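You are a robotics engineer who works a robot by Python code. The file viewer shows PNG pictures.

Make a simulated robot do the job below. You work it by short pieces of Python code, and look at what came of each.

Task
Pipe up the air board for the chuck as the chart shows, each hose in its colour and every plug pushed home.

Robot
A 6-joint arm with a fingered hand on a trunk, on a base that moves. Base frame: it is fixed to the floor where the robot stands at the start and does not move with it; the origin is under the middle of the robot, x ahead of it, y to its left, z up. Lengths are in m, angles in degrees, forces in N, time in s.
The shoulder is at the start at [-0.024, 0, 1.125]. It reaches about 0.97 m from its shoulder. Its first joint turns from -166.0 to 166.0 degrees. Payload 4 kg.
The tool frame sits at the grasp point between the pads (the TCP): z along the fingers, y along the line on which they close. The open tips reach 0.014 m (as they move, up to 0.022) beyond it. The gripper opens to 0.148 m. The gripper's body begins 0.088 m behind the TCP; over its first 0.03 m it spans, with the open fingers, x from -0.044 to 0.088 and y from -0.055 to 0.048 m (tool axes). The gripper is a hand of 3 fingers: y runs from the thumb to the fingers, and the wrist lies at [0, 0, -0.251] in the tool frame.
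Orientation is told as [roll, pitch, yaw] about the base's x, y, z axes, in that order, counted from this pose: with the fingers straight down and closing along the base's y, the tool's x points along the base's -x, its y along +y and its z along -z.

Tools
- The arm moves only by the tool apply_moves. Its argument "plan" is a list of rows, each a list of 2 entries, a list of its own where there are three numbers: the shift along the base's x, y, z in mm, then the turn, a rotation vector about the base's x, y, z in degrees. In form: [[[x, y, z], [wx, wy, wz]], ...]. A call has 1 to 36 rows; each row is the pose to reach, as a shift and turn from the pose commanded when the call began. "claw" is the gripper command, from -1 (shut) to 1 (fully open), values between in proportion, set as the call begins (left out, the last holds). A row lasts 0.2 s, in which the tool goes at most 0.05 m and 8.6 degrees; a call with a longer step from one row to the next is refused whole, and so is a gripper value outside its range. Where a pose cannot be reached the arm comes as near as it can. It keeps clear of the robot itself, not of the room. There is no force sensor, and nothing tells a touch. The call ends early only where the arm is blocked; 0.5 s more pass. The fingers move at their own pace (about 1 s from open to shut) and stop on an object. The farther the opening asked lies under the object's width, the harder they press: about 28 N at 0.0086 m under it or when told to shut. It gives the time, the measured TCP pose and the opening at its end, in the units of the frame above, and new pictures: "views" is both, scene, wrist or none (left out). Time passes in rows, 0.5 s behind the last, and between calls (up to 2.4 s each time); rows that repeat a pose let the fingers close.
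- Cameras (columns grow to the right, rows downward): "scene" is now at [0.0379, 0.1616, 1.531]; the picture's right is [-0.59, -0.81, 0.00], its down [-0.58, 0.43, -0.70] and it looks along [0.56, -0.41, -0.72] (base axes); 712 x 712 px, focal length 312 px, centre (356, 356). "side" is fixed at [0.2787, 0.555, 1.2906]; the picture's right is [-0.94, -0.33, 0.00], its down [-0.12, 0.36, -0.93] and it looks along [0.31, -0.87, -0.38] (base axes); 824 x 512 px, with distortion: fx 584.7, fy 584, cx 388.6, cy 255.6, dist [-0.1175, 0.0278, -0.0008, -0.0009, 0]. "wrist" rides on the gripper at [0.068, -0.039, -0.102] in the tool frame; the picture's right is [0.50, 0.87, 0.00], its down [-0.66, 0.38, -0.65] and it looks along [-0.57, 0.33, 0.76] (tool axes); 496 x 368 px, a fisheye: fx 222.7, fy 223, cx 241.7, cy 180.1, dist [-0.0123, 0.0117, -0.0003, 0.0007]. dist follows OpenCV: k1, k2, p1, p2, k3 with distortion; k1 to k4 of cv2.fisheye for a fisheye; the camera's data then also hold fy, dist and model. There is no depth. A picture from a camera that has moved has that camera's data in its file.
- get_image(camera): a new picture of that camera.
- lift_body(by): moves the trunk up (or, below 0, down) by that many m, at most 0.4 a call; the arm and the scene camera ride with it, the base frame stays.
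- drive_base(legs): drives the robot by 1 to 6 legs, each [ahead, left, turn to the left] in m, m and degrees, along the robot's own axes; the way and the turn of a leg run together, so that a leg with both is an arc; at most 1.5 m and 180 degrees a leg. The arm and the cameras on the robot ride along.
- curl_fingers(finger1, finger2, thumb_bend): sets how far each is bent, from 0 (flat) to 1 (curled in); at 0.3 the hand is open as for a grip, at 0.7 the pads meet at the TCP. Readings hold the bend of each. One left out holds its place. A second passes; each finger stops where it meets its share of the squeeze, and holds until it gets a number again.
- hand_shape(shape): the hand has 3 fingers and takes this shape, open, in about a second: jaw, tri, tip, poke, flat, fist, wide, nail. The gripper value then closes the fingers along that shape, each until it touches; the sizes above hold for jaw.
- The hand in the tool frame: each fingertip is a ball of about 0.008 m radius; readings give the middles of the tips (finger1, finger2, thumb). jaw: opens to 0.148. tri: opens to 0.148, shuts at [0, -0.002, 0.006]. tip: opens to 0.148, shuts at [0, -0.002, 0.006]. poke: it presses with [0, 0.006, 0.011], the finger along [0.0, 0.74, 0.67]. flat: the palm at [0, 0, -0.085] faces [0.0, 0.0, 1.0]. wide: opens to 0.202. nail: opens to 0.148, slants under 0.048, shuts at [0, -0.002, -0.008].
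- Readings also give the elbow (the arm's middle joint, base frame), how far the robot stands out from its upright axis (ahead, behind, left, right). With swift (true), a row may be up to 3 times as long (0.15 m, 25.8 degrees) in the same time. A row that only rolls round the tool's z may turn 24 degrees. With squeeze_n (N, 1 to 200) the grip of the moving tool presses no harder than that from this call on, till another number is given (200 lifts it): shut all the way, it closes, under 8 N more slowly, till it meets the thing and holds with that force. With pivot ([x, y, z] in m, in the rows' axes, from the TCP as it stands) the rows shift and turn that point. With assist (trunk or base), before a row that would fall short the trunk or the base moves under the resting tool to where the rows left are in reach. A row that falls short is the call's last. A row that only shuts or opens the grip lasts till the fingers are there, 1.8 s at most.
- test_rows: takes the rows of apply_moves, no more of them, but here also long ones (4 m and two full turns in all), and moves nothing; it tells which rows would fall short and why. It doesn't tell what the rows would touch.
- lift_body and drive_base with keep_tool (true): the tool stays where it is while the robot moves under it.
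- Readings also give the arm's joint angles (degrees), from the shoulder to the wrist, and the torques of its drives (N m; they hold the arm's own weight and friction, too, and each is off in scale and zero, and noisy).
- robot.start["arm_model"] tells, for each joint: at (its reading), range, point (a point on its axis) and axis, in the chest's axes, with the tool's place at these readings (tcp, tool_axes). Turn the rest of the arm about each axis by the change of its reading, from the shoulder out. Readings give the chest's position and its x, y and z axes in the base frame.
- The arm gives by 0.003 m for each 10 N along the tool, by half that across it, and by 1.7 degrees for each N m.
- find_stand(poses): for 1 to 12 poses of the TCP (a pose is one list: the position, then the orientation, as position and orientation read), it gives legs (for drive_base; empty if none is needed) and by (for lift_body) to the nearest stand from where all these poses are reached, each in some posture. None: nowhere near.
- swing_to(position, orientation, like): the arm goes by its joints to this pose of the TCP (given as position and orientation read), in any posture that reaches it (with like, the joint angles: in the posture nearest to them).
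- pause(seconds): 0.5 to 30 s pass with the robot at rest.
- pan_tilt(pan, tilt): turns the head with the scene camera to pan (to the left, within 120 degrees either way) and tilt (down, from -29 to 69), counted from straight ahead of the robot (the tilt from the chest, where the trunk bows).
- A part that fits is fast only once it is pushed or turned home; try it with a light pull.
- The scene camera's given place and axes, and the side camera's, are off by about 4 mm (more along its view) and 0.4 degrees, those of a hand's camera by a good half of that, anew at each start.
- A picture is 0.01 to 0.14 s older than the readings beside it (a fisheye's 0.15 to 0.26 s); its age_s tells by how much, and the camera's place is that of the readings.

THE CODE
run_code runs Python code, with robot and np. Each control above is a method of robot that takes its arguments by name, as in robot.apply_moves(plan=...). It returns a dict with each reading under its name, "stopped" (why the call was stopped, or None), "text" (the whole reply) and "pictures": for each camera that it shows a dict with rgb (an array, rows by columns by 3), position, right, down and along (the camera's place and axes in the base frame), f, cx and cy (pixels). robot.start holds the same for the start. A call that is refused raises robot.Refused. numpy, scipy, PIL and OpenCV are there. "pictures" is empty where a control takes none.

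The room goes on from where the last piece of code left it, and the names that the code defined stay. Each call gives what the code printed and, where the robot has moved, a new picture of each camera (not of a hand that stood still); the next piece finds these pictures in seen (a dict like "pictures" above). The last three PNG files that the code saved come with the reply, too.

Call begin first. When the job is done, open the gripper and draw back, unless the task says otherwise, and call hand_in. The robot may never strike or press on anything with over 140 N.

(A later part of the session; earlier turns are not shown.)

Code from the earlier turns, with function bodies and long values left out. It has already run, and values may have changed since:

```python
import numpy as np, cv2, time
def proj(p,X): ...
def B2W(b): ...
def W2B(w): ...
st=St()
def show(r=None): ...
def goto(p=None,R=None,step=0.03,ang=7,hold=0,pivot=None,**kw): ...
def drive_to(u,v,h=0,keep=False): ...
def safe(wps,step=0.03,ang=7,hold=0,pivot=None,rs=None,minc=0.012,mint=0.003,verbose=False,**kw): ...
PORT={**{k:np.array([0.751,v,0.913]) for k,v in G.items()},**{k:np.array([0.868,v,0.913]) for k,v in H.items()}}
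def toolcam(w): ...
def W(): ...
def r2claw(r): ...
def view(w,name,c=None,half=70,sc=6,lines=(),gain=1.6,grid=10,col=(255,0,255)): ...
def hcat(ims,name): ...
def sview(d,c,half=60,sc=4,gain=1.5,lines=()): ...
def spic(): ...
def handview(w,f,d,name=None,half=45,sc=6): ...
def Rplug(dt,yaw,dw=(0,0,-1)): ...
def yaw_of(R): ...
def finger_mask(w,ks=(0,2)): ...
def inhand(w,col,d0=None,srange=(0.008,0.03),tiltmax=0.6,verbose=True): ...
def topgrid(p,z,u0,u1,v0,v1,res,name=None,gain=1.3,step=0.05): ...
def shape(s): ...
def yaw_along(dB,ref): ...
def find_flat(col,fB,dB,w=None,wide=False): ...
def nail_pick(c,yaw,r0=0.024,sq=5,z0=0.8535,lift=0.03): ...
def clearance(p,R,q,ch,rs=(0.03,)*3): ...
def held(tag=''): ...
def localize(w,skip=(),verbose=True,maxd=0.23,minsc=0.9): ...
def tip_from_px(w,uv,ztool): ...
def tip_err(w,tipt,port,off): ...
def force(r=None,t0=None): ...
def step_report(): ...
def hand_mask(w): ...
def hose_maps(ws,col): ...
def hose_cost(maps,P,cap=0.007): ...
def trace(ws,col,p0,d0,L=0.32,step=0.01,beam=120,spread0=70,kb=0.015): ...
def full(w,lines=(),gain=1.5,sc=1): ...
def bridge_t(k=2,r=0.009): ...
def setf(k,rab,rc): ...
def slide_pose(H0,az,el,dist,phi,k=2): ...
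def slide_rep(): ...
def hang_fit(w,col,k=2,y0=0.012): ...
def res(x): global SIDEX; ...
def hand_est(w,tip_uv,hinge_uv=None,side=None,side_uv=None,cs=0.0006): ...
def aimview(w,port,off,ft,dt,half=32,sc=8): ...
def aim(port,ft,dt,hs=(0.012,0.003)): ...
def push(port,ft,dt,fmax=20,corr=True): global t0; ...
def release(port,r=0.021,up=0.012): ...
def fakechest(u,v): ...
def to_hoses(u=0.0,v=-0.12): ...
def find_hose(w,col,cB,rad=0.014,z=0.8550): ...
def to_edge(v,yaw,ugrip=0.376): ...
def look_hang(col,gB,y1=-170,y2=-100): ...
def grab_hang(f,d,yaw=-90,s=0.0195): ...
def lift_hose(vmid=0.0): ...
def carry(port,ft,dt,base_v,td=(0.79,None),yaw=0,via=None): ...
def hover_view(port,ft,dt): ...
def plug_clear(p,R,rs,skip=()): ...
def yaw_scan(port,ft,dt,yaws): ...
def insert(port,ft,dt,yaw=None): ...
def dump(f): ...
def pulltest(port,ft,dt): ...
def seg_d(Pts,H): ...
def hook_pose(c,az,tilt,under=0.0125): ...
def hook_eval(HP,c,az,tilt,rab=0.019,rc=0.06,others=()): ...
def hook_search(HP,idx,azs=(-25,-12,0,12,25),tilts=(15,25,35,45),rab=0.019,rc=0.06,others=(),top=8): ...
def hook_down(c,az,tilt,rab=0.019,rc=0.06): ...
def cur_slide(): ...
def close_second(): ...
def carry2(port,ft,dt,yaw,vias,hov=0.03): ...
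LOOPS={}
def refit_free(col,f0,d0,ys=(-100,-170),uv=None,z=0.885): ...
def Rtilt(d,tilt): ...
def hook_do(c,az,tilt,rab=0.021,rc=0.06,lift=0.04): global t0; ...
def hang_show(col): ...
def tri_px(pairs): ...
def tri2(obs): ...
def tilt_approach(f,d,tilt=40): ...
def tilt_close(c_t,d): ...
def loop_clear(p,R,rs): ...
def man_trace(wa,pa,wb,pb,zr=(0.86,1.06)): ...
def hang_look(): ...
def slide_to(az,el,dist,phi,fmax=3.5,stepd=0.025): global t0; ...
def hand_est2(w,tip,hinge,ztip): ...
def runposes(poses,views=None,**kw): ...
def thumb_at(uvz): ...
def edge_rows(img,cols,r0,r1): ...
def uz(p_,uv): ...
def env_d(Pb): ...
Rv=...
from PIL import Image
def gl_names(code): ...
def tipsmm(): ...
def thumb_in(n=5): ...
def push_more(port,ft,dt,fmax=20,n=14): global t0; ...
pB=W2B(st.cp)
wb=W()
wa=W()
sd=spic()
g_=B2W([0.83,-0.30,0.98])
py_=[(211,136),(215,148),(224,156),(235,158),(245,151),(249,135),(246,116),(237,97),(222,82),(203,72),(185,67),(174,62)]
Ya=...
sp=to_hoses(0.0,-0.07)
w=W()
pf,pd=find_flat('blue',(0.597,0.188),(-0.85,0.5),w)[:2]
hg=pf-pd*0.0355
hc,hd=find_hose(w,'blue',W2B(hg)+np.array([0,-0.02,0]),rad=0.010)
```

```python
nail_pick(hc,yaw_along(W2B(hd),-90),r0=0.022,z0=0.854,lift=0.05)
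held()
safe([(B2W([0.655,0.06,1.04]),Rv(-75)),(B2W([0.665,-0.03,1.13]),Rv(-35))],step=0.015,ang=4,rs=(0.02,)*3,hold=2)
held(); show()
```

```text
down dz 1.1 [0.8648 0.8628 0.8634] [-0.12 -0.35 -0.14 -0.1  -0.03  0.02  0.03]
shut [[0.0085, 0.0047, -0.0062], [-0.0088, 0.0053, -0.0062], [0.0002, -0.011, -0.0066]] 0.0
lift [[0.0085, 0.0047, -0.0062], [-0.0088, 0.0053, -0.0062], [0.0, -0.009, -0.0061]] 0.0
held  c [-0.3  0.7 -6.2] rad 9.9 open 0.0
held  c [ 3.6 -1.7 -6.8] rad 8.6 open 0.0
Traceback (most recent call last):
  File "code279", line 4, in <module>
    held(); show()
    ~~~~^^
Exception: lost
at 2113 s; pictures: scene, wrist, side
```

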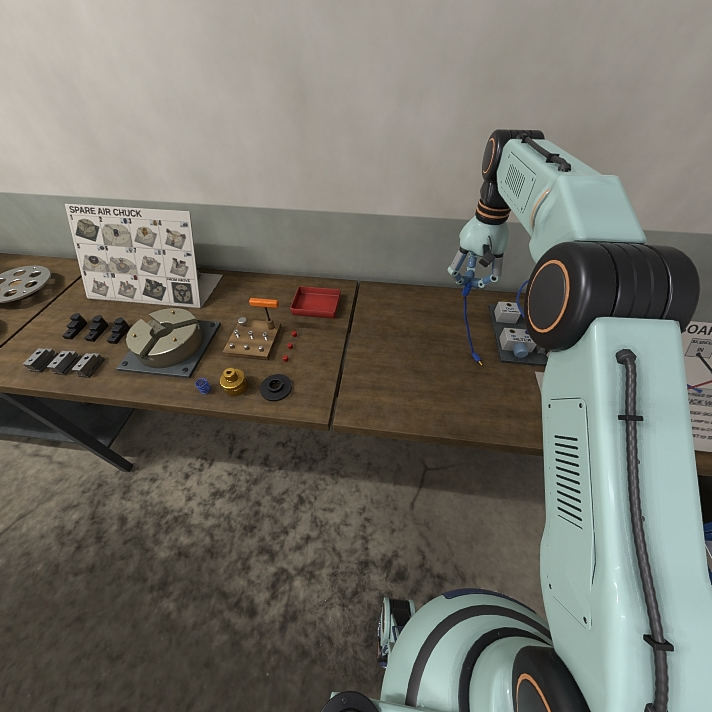

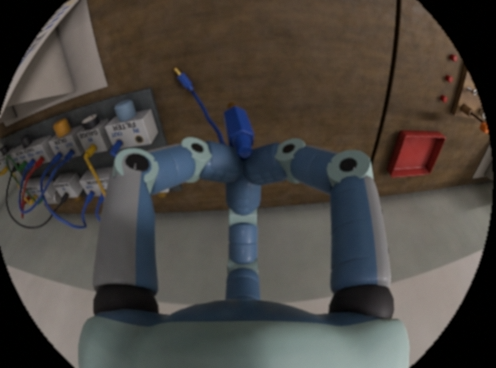

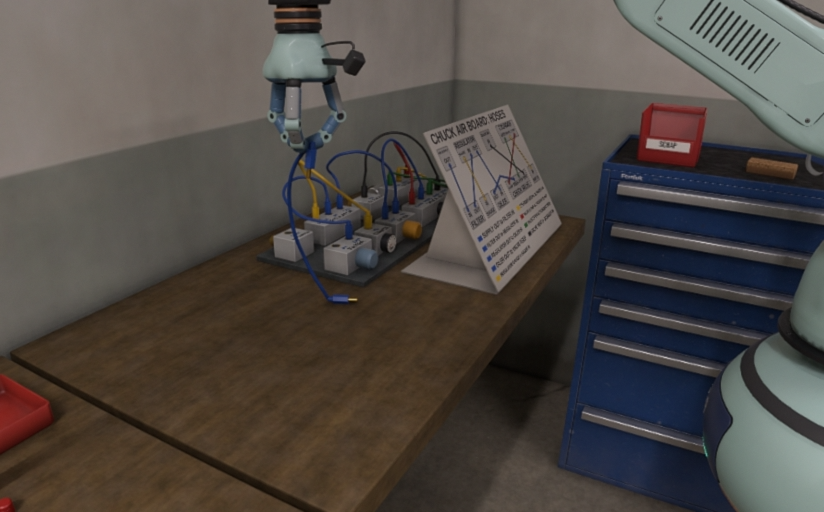

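```python
safe([(B2W([0.60,-0.06,1.12]),Rv(-5)),(B2W([0.52,-0.07,1.07]),Rv(0)),(B2W([0.45,-0.07,0.99]),Rv(0)),(B2W([0.41,-0.07,0.93]),Rv(0))],step=0.015,ang=5,rs=(0.02,)*3)
print(tipsmm())
to_edge(-0.07,0,ugrip=0.372)
pf,pd=look_hang('blue',[0.362,-0.07,0.80],y1=-170,y2=-100); show()
```

```text
[[6.9, 5.7, -6.9], [-3.4, 3.4, -7.3], [0.6, -9.0, -6.3]]
at edge opening 0.0
hang [ 0.3534 -0.0511  0.7853] [-0.0072 -0.0548 -0.9985] e 0.22
t 2136.5 B [ 0.3691 -0.0683  0.8841] ori [0.1, 0.1, -110.0] open 0.1472 bend [0.3, 0.3, 0.3] q [-0.3, 29.7, 0.0, 130.8, -0.3, 15.3, 10.3] stop None
at 2137 s; pictures: scene, wrist, side, a.png
```

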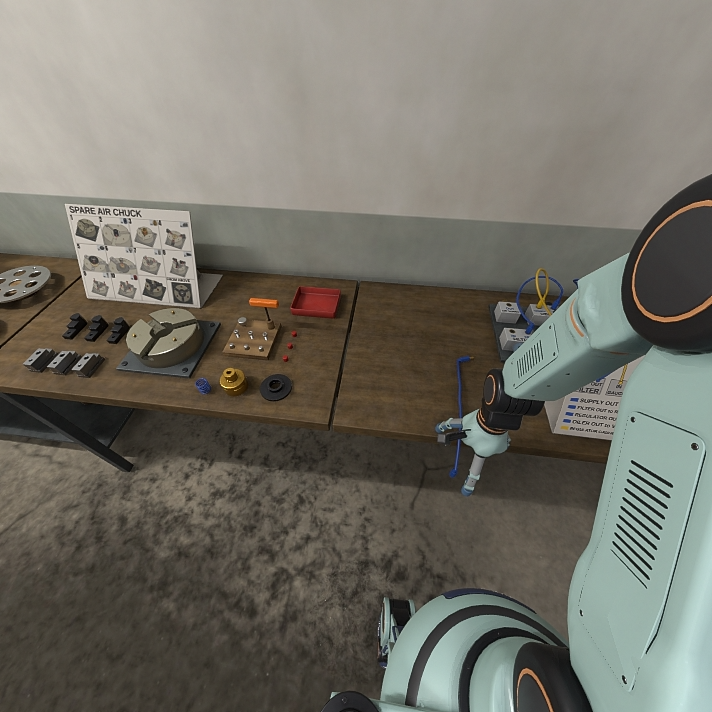

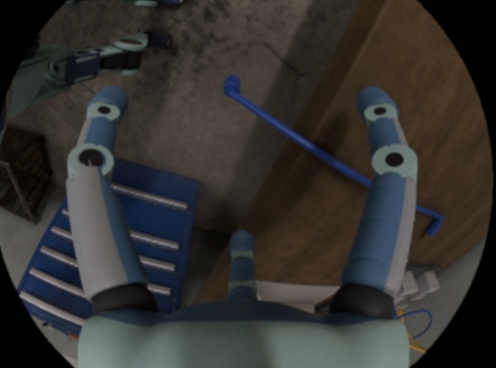

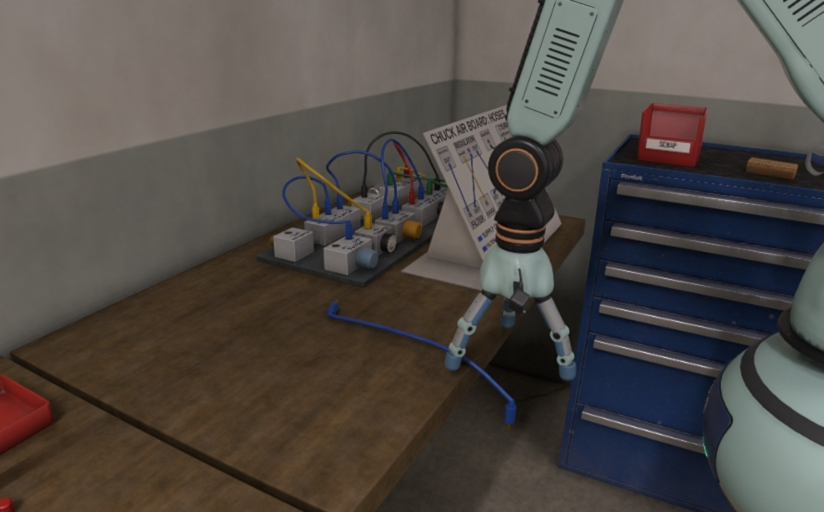

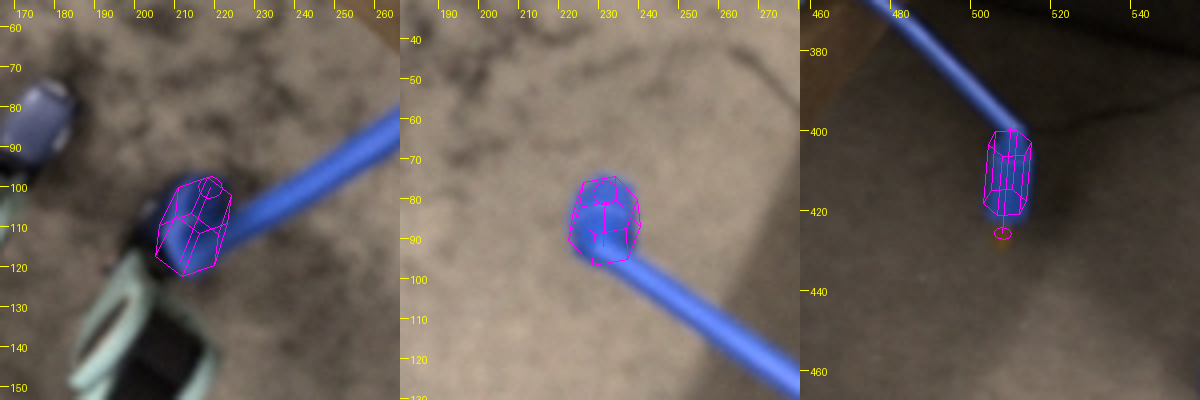

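```python
w=grab_hang(pf+np.array([0,0,-0.003]),pd,yaw=-100,s=0.0195); show(); print(tipsmm())
```

```text
refit [ 0.3534 -0.0531  0.784 ] [ 0.0393 -0.1217 -0.9918] e 0.22
corr [ 0.6 -2.4  0.4]
held  c [ 1.  -0.5  5.5] rad 12.4 open 0.0104
held  c [1.  0.4 5.2] rad 11.7 open 0.0113
t 2144.1 B [ 0.3522 -0.051   0.8084] ori [0.1, 0.1, -110.1] open 0.0113 bend [0.68, 0.69, 0.67] q [-3.2, 41.8, 0.0, 131.0, -5.5, 3.1, 18.3] stop None
[[11.1, 6.1, 5.1], [-9.2, 6.0, 5.1], [-0.2, -11.2, 5.5]]
at 2144 s; pictures: scene, wrist, side, a.png
```

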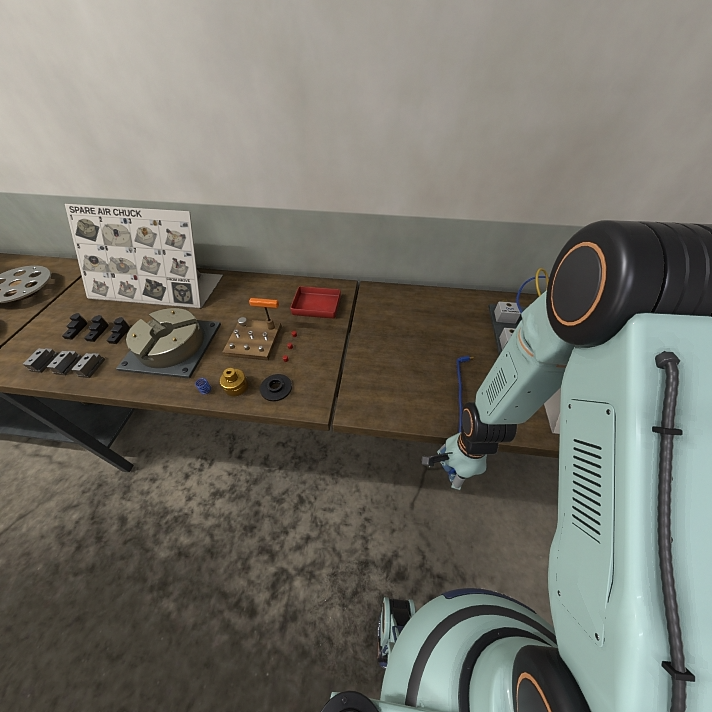

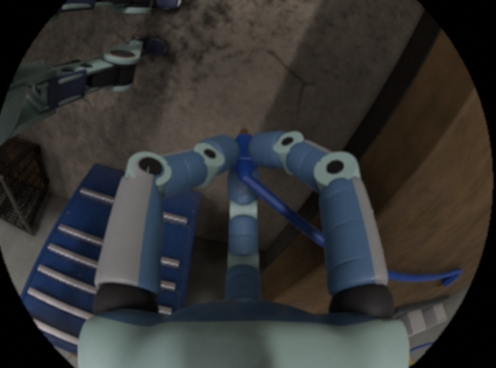

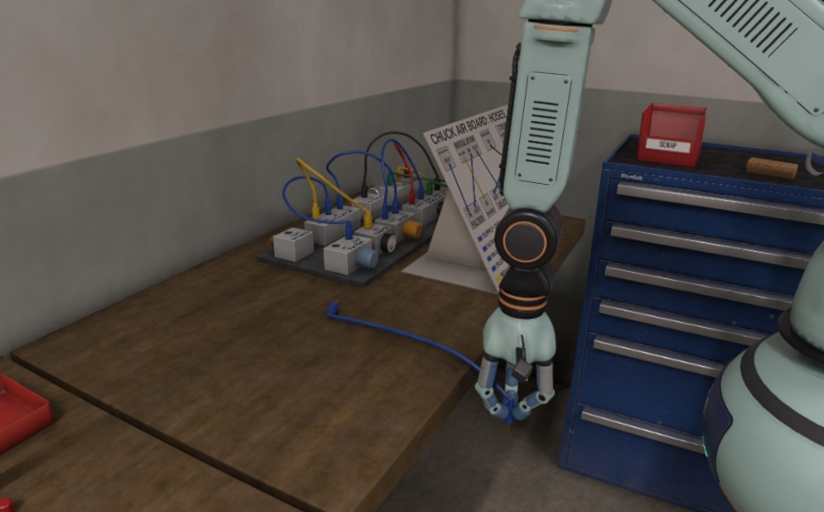

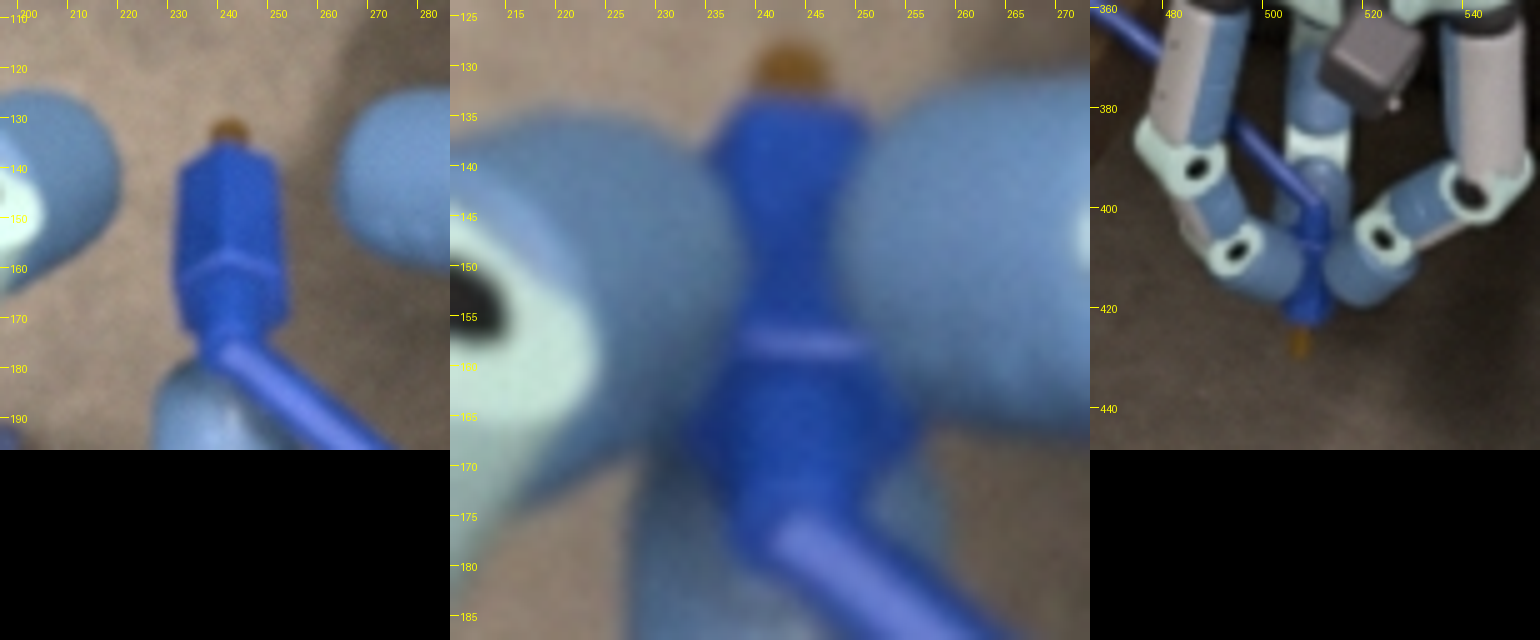

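```python
sd=spic()
X_,e_=tri2([(w,(243.5,131.0)),(sd,(507.3,429.5))]); zt=(w['tR'].T@(X_-w['tp'])); print(e_, zt*1000)
ft,dt=hand_est(w,(243.5,131.0),(243.5,176.0))
lift_hose(0.03)
drive_to(0.272,-0.15,0)
safe([(B2W([0.79,0.04,1.29]),Rv(0))],step=0.015,hold=3)
safe([(B2W([0.805,0.03,1.20]),Rv(0)),(B2W([0.835,-0.07,1.13]),Rv(-5)),(B2W([0.86,-0.16,1.04]),Rv(-20))],step=0.012,hold=2)
held(); show()
yaw_scan('supply',ft,dt,[-60,-50,-40,-30])
for yy in (-60,-50,-40,-30):
    Rp=Rplug(dt,yy); p_=B2W(PORT['supply'])-Rp@ft
    print(yy,{k_:v_ for k_,v_ in loop_clear(p_,Rp,(0.012,)*3).items() if v_<50})
```

```text
[[-0.2, -0.0], [-0.1, -0.0]] [ 0.817   0.6456 41.9274]
tip [ 1.9  0.2 40.2] d [ 0.026 -0.005  1.   ] tilt 1.5 s 21.0 res 0.2
held  c [0.6 0.8 4.6] rad 11.6 open 0.0117
held  c [0.6 0.8 4.6] rad 11.6 open 0.0119
base (array([ 0.2716, -0.1524]), -0.40000000000000036) None chest [ 0.2393 -0.151   1.1692] [0.513, 0.26, 0.334, 0.26]
held  c [0.7 1.7 4.7] rad 11.3 open 0.0119
t 2166.0 B [ 0.8611 -0.1604  1.0406] ori [0.1, -0.1, -29.8] open 0.0119 bend [0.68, 0.7, 0.67] q [0.5, 36.4, 0.0, 79.2, 0.2, 60.3, -71.0] stop None
plug clearance by yaw -60:64/62 -50:59/56 -40:54/50 -30:50/44
-60 {'blueD': 1, 'yellow2': -13}
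-50 {'blueD': 5, 'yellow2': -15}
-40 {'blueD': 8, 'yellow2': -16}
-30 {'blueD': 10, 'yellow2': -15}
at 2166 s; pictures: scene, wrist, side
```

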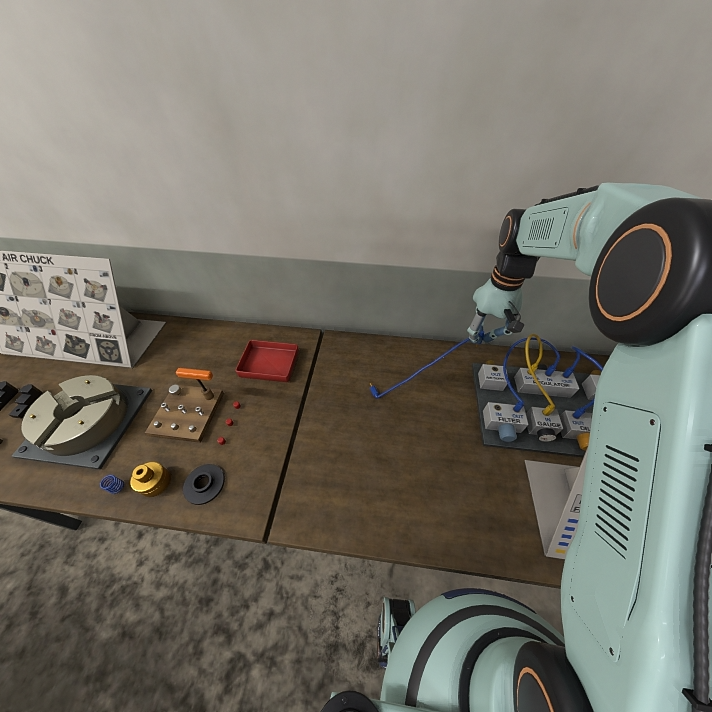

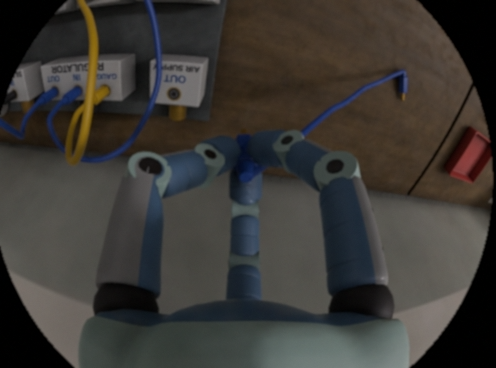

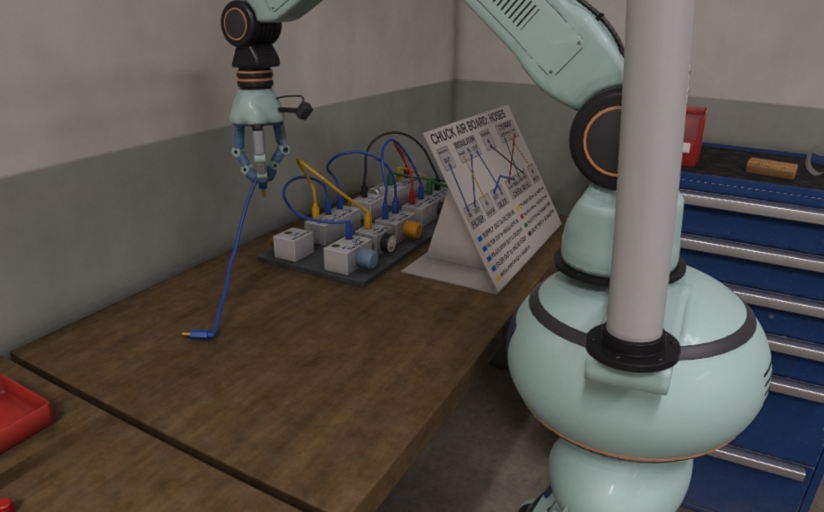

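```python
Rp=Rplug(dt,-40)
hp_=B2W(PORT['supply']+[0,0,0.016])-Rp@(ft+0.014*dt)
safe([(hp_+B2W([0,0.045,0.025]),Rp),(hp_+B2W([0,0.03,0]),Rp)],step=0.01,ang=4,hold=2)
held(); w=W(); sd=spic()
hcat([view(toolcam(w),None,c=(250,155),half=50,sc=8,gain=2.0,grid=5),sview(sd,st.p,half=34,sc=11,gain=2.0)],'a.png'); show()
```

```text
held  c [0.7 1.7 4.7] rad 11.3 open 0.0119
t 2168.8 B [ 0.8755 -0.206   0.9654] ori [0.2, -1.4, -49.7] open 0.0119 bend [0.68, 0.7, 0.67] q [4.6, 43.9, 0.0, 78.8, -0.3, 52.1, -55.0] stop None
at 2169 s; pictures: scene, wrist, side, a.png
```

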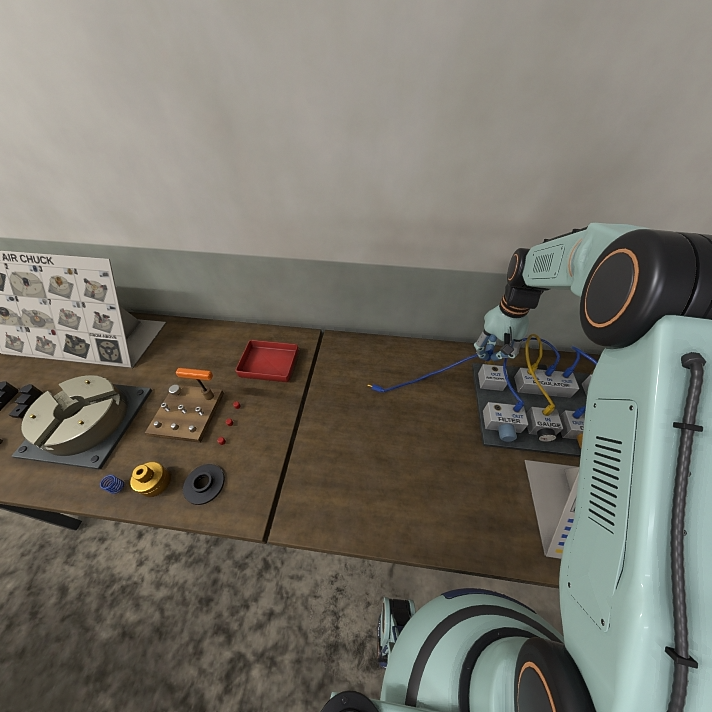

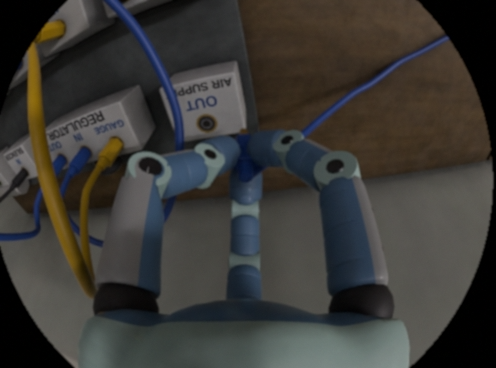

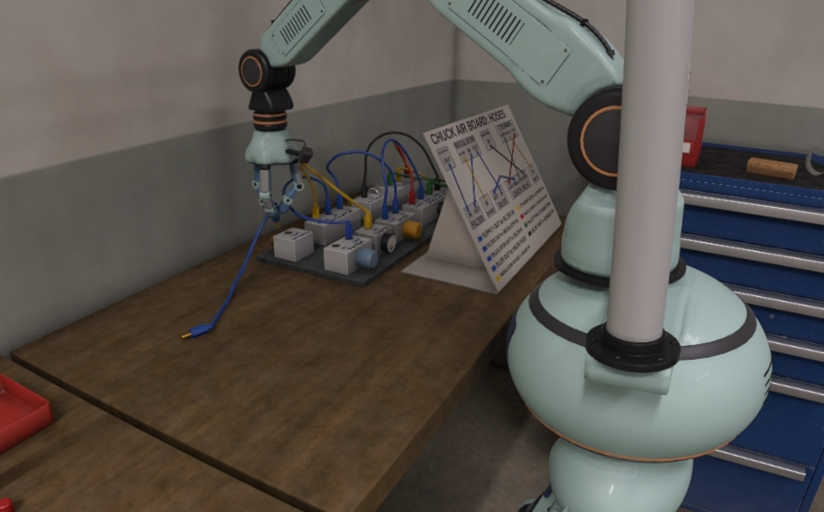

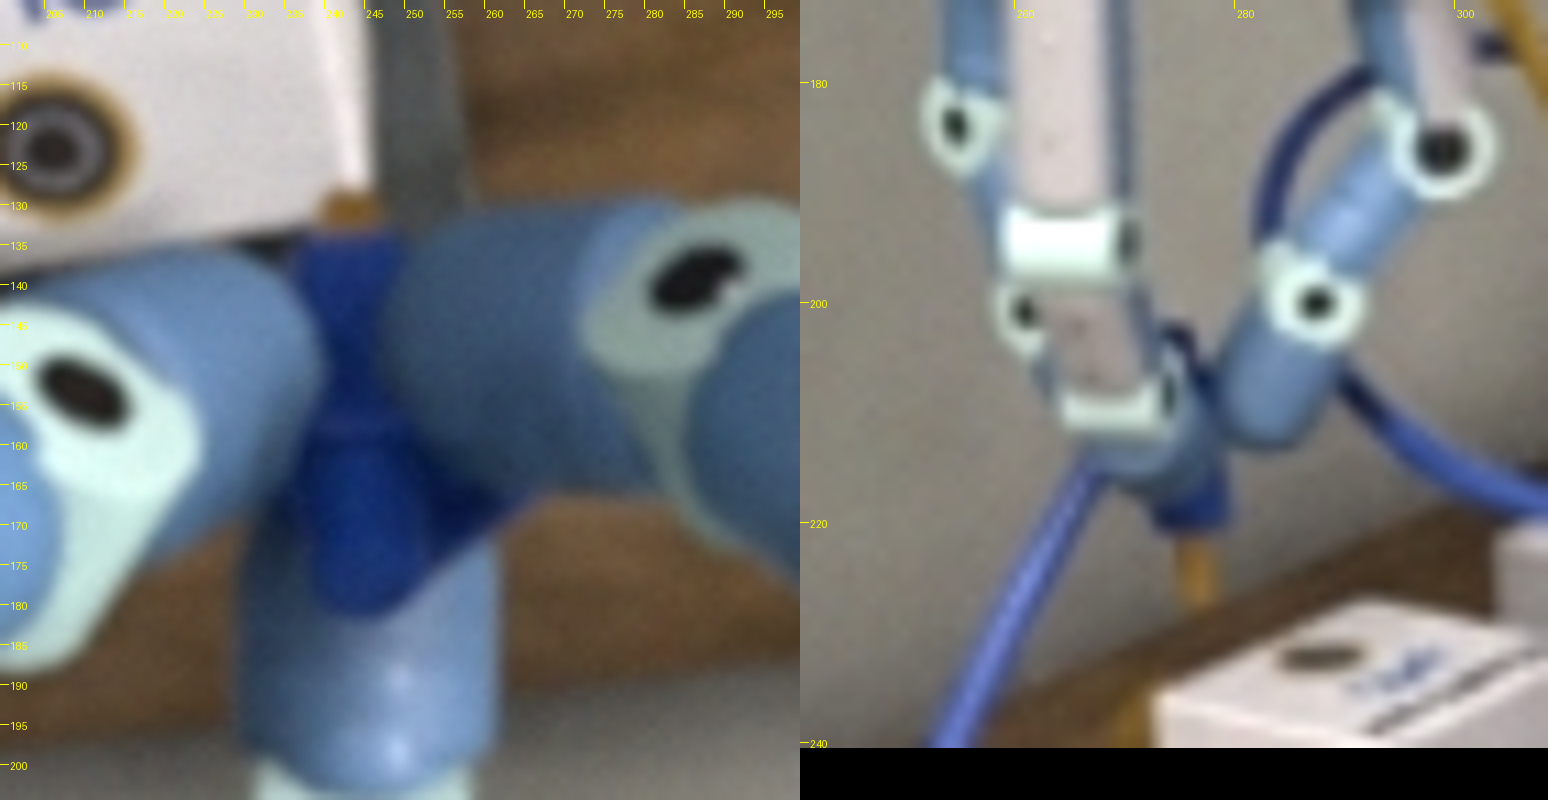

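```python
X_,e_=tri2([(w,(243.3,131.5)),(sd,(276.8,227.3))]); zt=(w['tR'].T@(X_-w['tp'])); print(e_, zt*1000)
ft,dt=hand_est(w,(243.3,131.5),(244.5,176.0))
Rp=Rplug(dt,-40)
hp_=B2W(PORT['supply']+[0,0,0.013])-Rp@(ft+0.014*dt)
t0=np.array(st.r['joint torques'])
safe([(hp_,Rp)],step=0.005,hold=2); print(force(t0=t0))
w=hover_view('supply',ft,dt); sd=spic()
hcat([Image.open('a.png').copy(),sview(sd,st.p,half=45,sc=8,gain=2.0)],'a.png'); held(); show()
```

```text
[[0.0, 0.1], [0.0, 0.0]] [ 1.8716  0.0517 38.777 ]
tip [ 1.   0.6 41.2] d [ 0.015 -0.018  1.   ] tilt 1.3 s 22.5 res 0.7
[-0.194   0.4486  0.5795]
loc ['supply'] [[-0.7, 0.4]] -> [-0.74  0.43]
held  c [0.7 1.7 4.7] rad 11.3 open 0.0119
t 2171.0 B [ 0.8737 -0.2369  0.9605] ori [0.9, -0.6, -50.2] open 0.0119 bend [0.68, 0.7, 0.67] q [7.9, 44.7, 0.0, 77.9, 1.3, 52.4, -58.8] stop None
at 2171 s; pictures: scene, wrist, side, a.png
```

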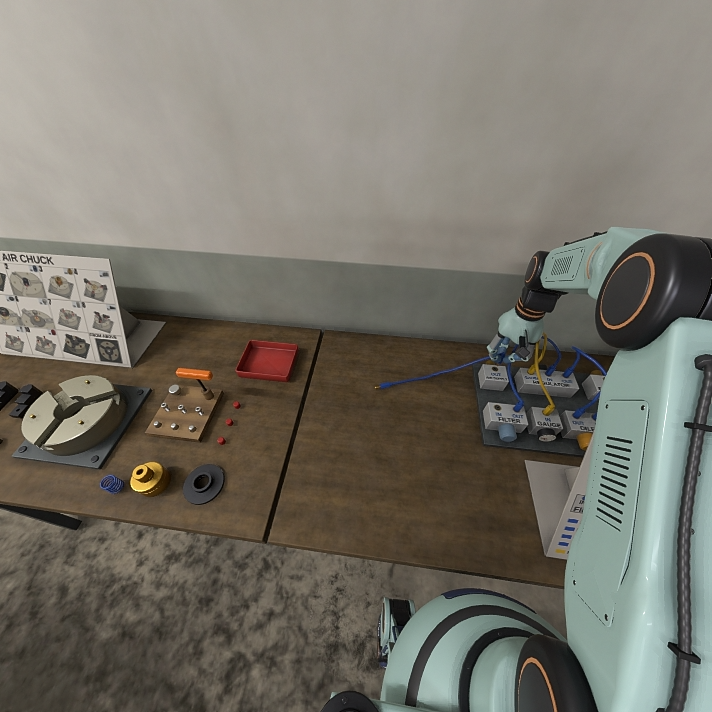

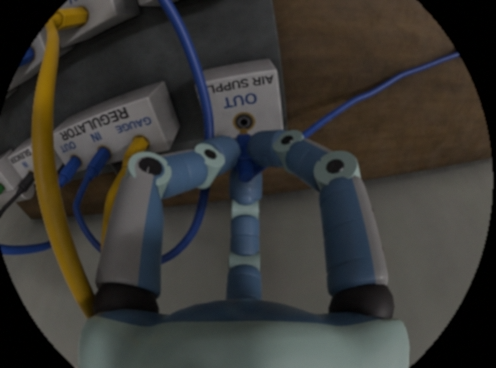

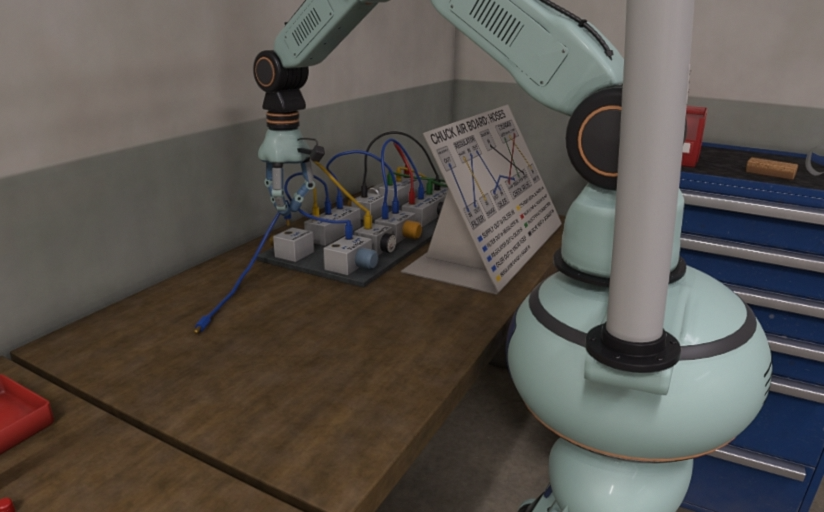

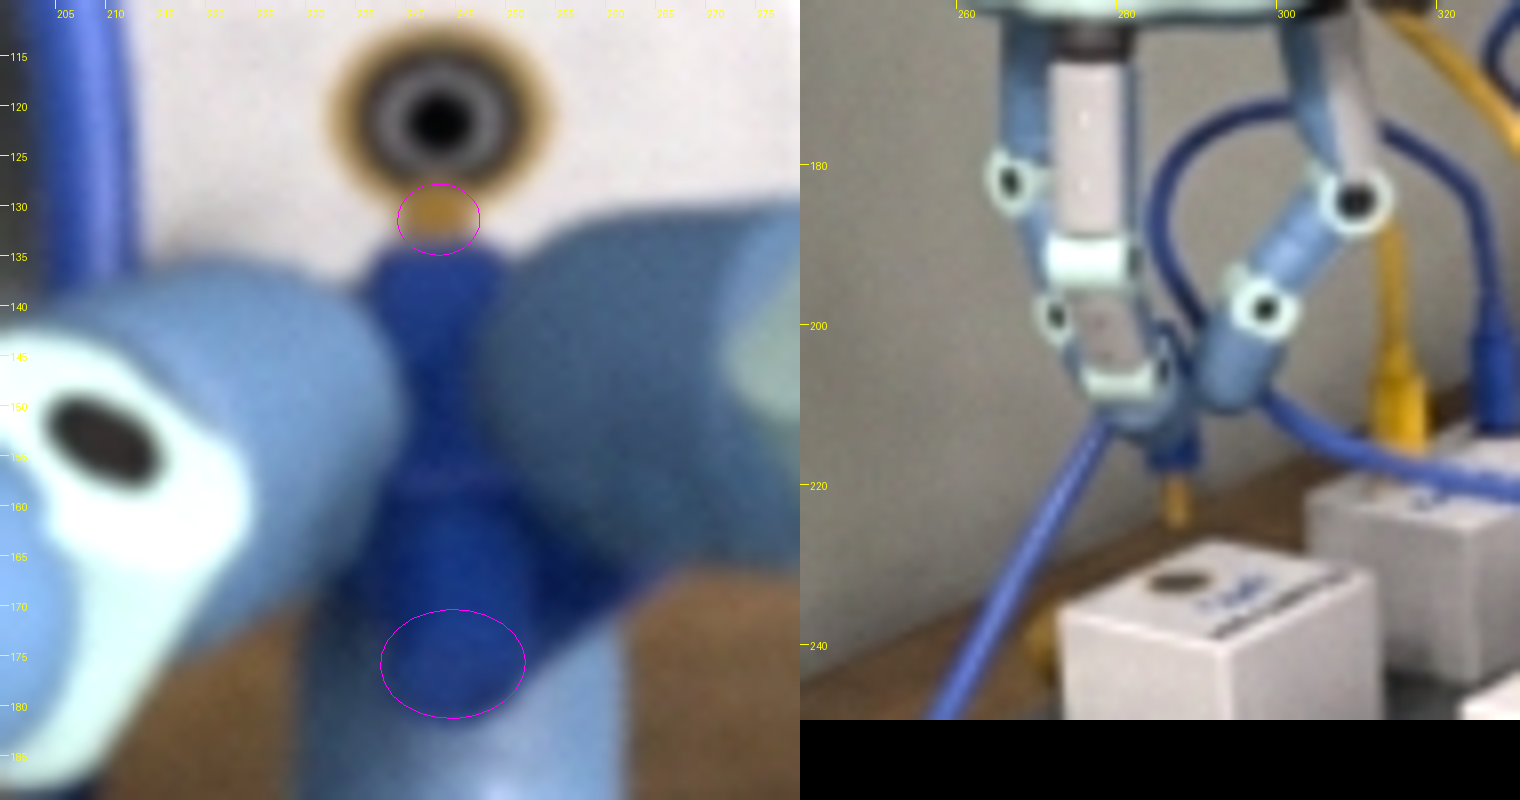

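```python
ft,dt=hand_est2(w,(243.3,131.4),(244.5,176.0),0.040)
ok=insert('supply',ft,dt); print(ok); show()
```

```text
tip [ 1.4  0.3 40. ] d [ 0.007 -0.01   1.   ]
loc ['supply'] [[-0.7, 0.6]] -> [-0.7  0.6]
err [ 0.8 -0.5 14.2]
loc ['supply'] [[-0.7, 0.5]] -> [-0.67  0.52]
err [ 0.3 -0.4 12.9]
no ports seen
err [ 0.1 -0.3  2.5]
push depth:F -1.3:1(-0,-0) 1.4:1(0,0) 2.5:3(1,-0) 5.0:2(1,-0) 5.2:5(1,-0) 7.7:4(1,-0) 9.4:5(1,-0) 8.8:7(2,-0) 10.5:8(1,-0) 11.2:13(2,-2) 14.9:12(0,-1) 14.4:12(2,-2) 17.9:15(1,-1) 18.1:20(1,-1) 17.2:25(1,-2)
held  c [2.  0.9 4.3] rad 10.7 open 0.0126
pull depth:F 15.9:2 15.6:-1 15.4:-2 14.6:-5 14.3:-8 15.8:11 15.4:-0 HOLDS
True
t 2188.7 B [ 0.8729 -0.2353  0.943 ] ori [0.8, -0.5, -50.2] open 0.0265 bend [0.63, 0.63, 0.62] q [7.8, 46.0, 0.0, 78.8, 1.2, 50.3, -58.7] stop None
at 2189 s; pictures: scene, wrist, side, a.png
```

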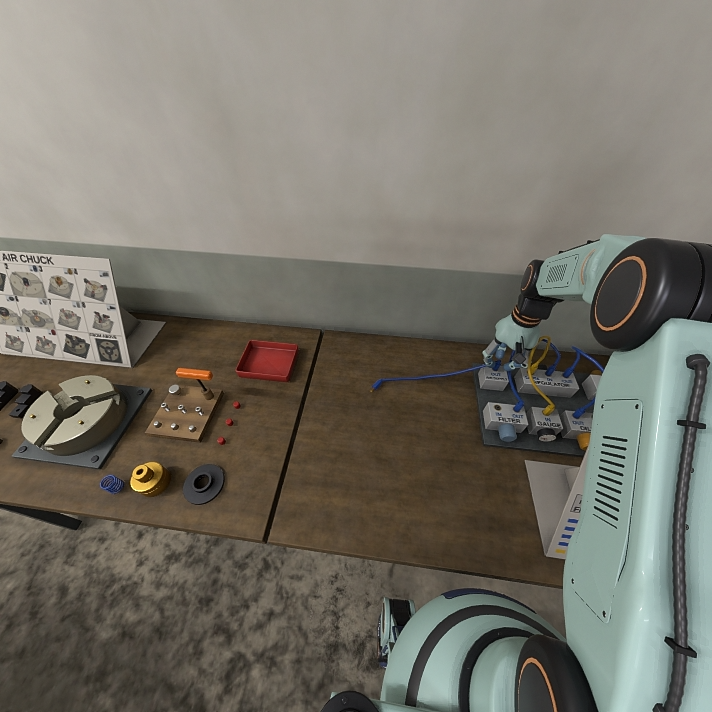

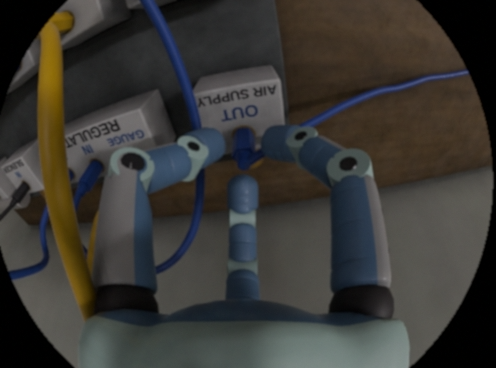

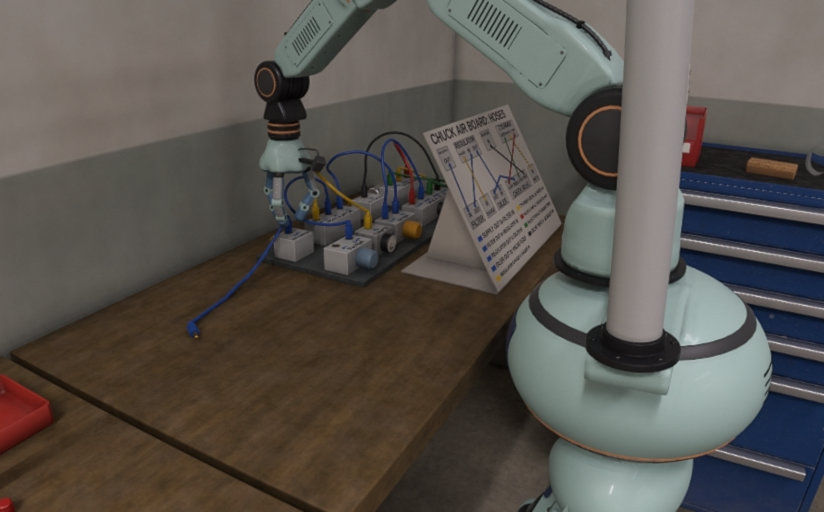

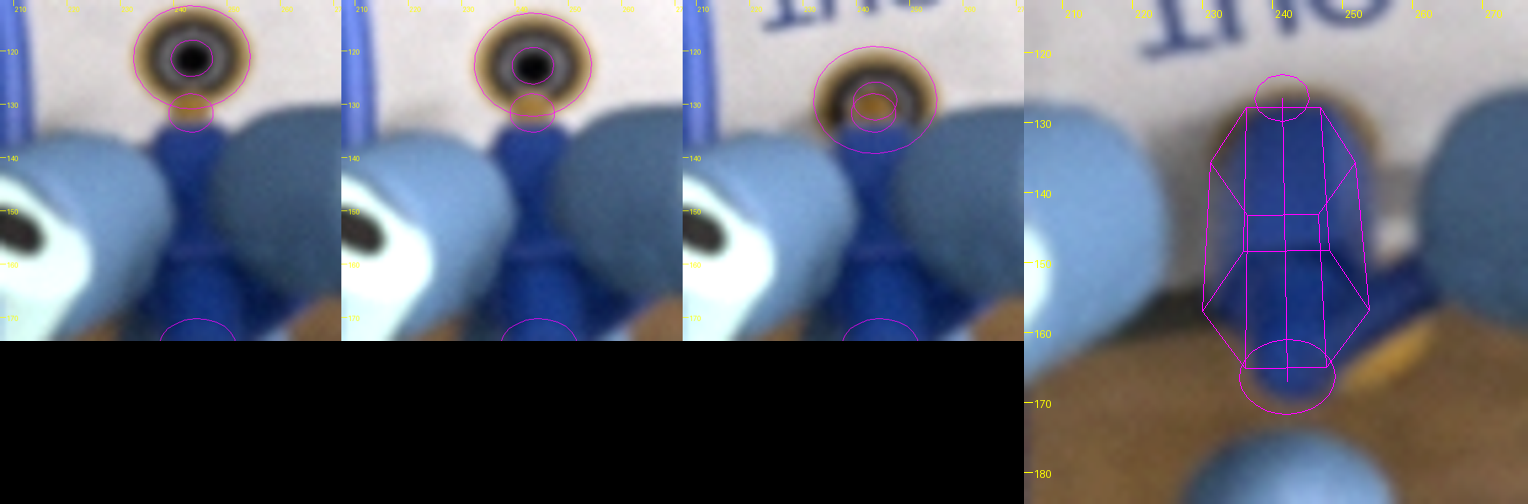

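```python
goto(claw=r2claw(0.025),hold=1)
pB=W2B(st.cp)
safe([(B2W([pB[0],pB[1],0.975]),st.cR),(B2W([pB[0]-0.005,pB[1]+0.05,1.02]),Rv(-45)),(B2W([0.85,-0.11,1.03]),Rv(-60))],step=0.012,rs=(0.025,)*3)
goto(claw=0.6,hold=4); wa=W()
safe([(B2W([0.85,-0.11,1.03]),Rv(-180))],hold=3,rs=(0.07,)*3); wb=W()
sd=spic()
H0=B2W(PORT['supply']+[0,0,0.035])
HP,cs,nv=trace([wa,wb],'blue',B2W(PORT['supply']+[0,0,0.036]),B2W([0.0,1,-0.8]),L=0.2,spread0=30)
print(np.round([W2B(x_) for x_ in HP],3),np.round(cs,1),nv)
hcat([full(wa,[HP],sc=1.5),full(wb,[HP],sc=1.5)],'a.png')
sview(sd,B2W([0.86,-0.15,0.90]),half=70,sc=6,lines=[HP]).save('b.png')
```

```text
[[ 0.873 -0.236  0.942]
 [ 0.873 -0.232  0.933]
 [ 0.871 -0.231  0.923]
 [ 0.871 -0.233  0.913]
 [ 0.872 -0.237  0.904]
 [ 0.875 -0.241  0.896]
 [ 0.878 -0.247  0.889]
 [ 0.882 -0.254  0.883]
 [ 0.887 -0.261  0.877]
 [ 0.892 -0.268  0.872]
 [ 0.897 -0.275  0.867]
 [ 0.902 -0.283  0.864]
 [ 0.907 -0.291  0.86 ]
 [ 0.912 -0.299  0.856]
 [ 0.913 -0.308  0.853]
 [ 0.913 -0.318  0.851]
 [ 0.913 -0.328  0.852]
 [ 0.913 -0.338  0.854]
 [ 0.914 -0.347  0.858]
 [ 0.917 -0.356  0.861]
 [ 0.923 -0.364  0.863]] [ 9.   0.   0.1  0.   0.7  5.2  4.1  4.   4.   4.   4.   4.   4.   4.3  4.   9.5 53.  53.   9.7  4.   7.4] [2. 2. 2. 2. 2. 1. 1. 1. 1. 1. 1. 1. 1. 1. 1. 1. 1. 1. 1. 1. 1.]
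at 2200 s; pictures: scene, wrist, side, a.png, b.png
```

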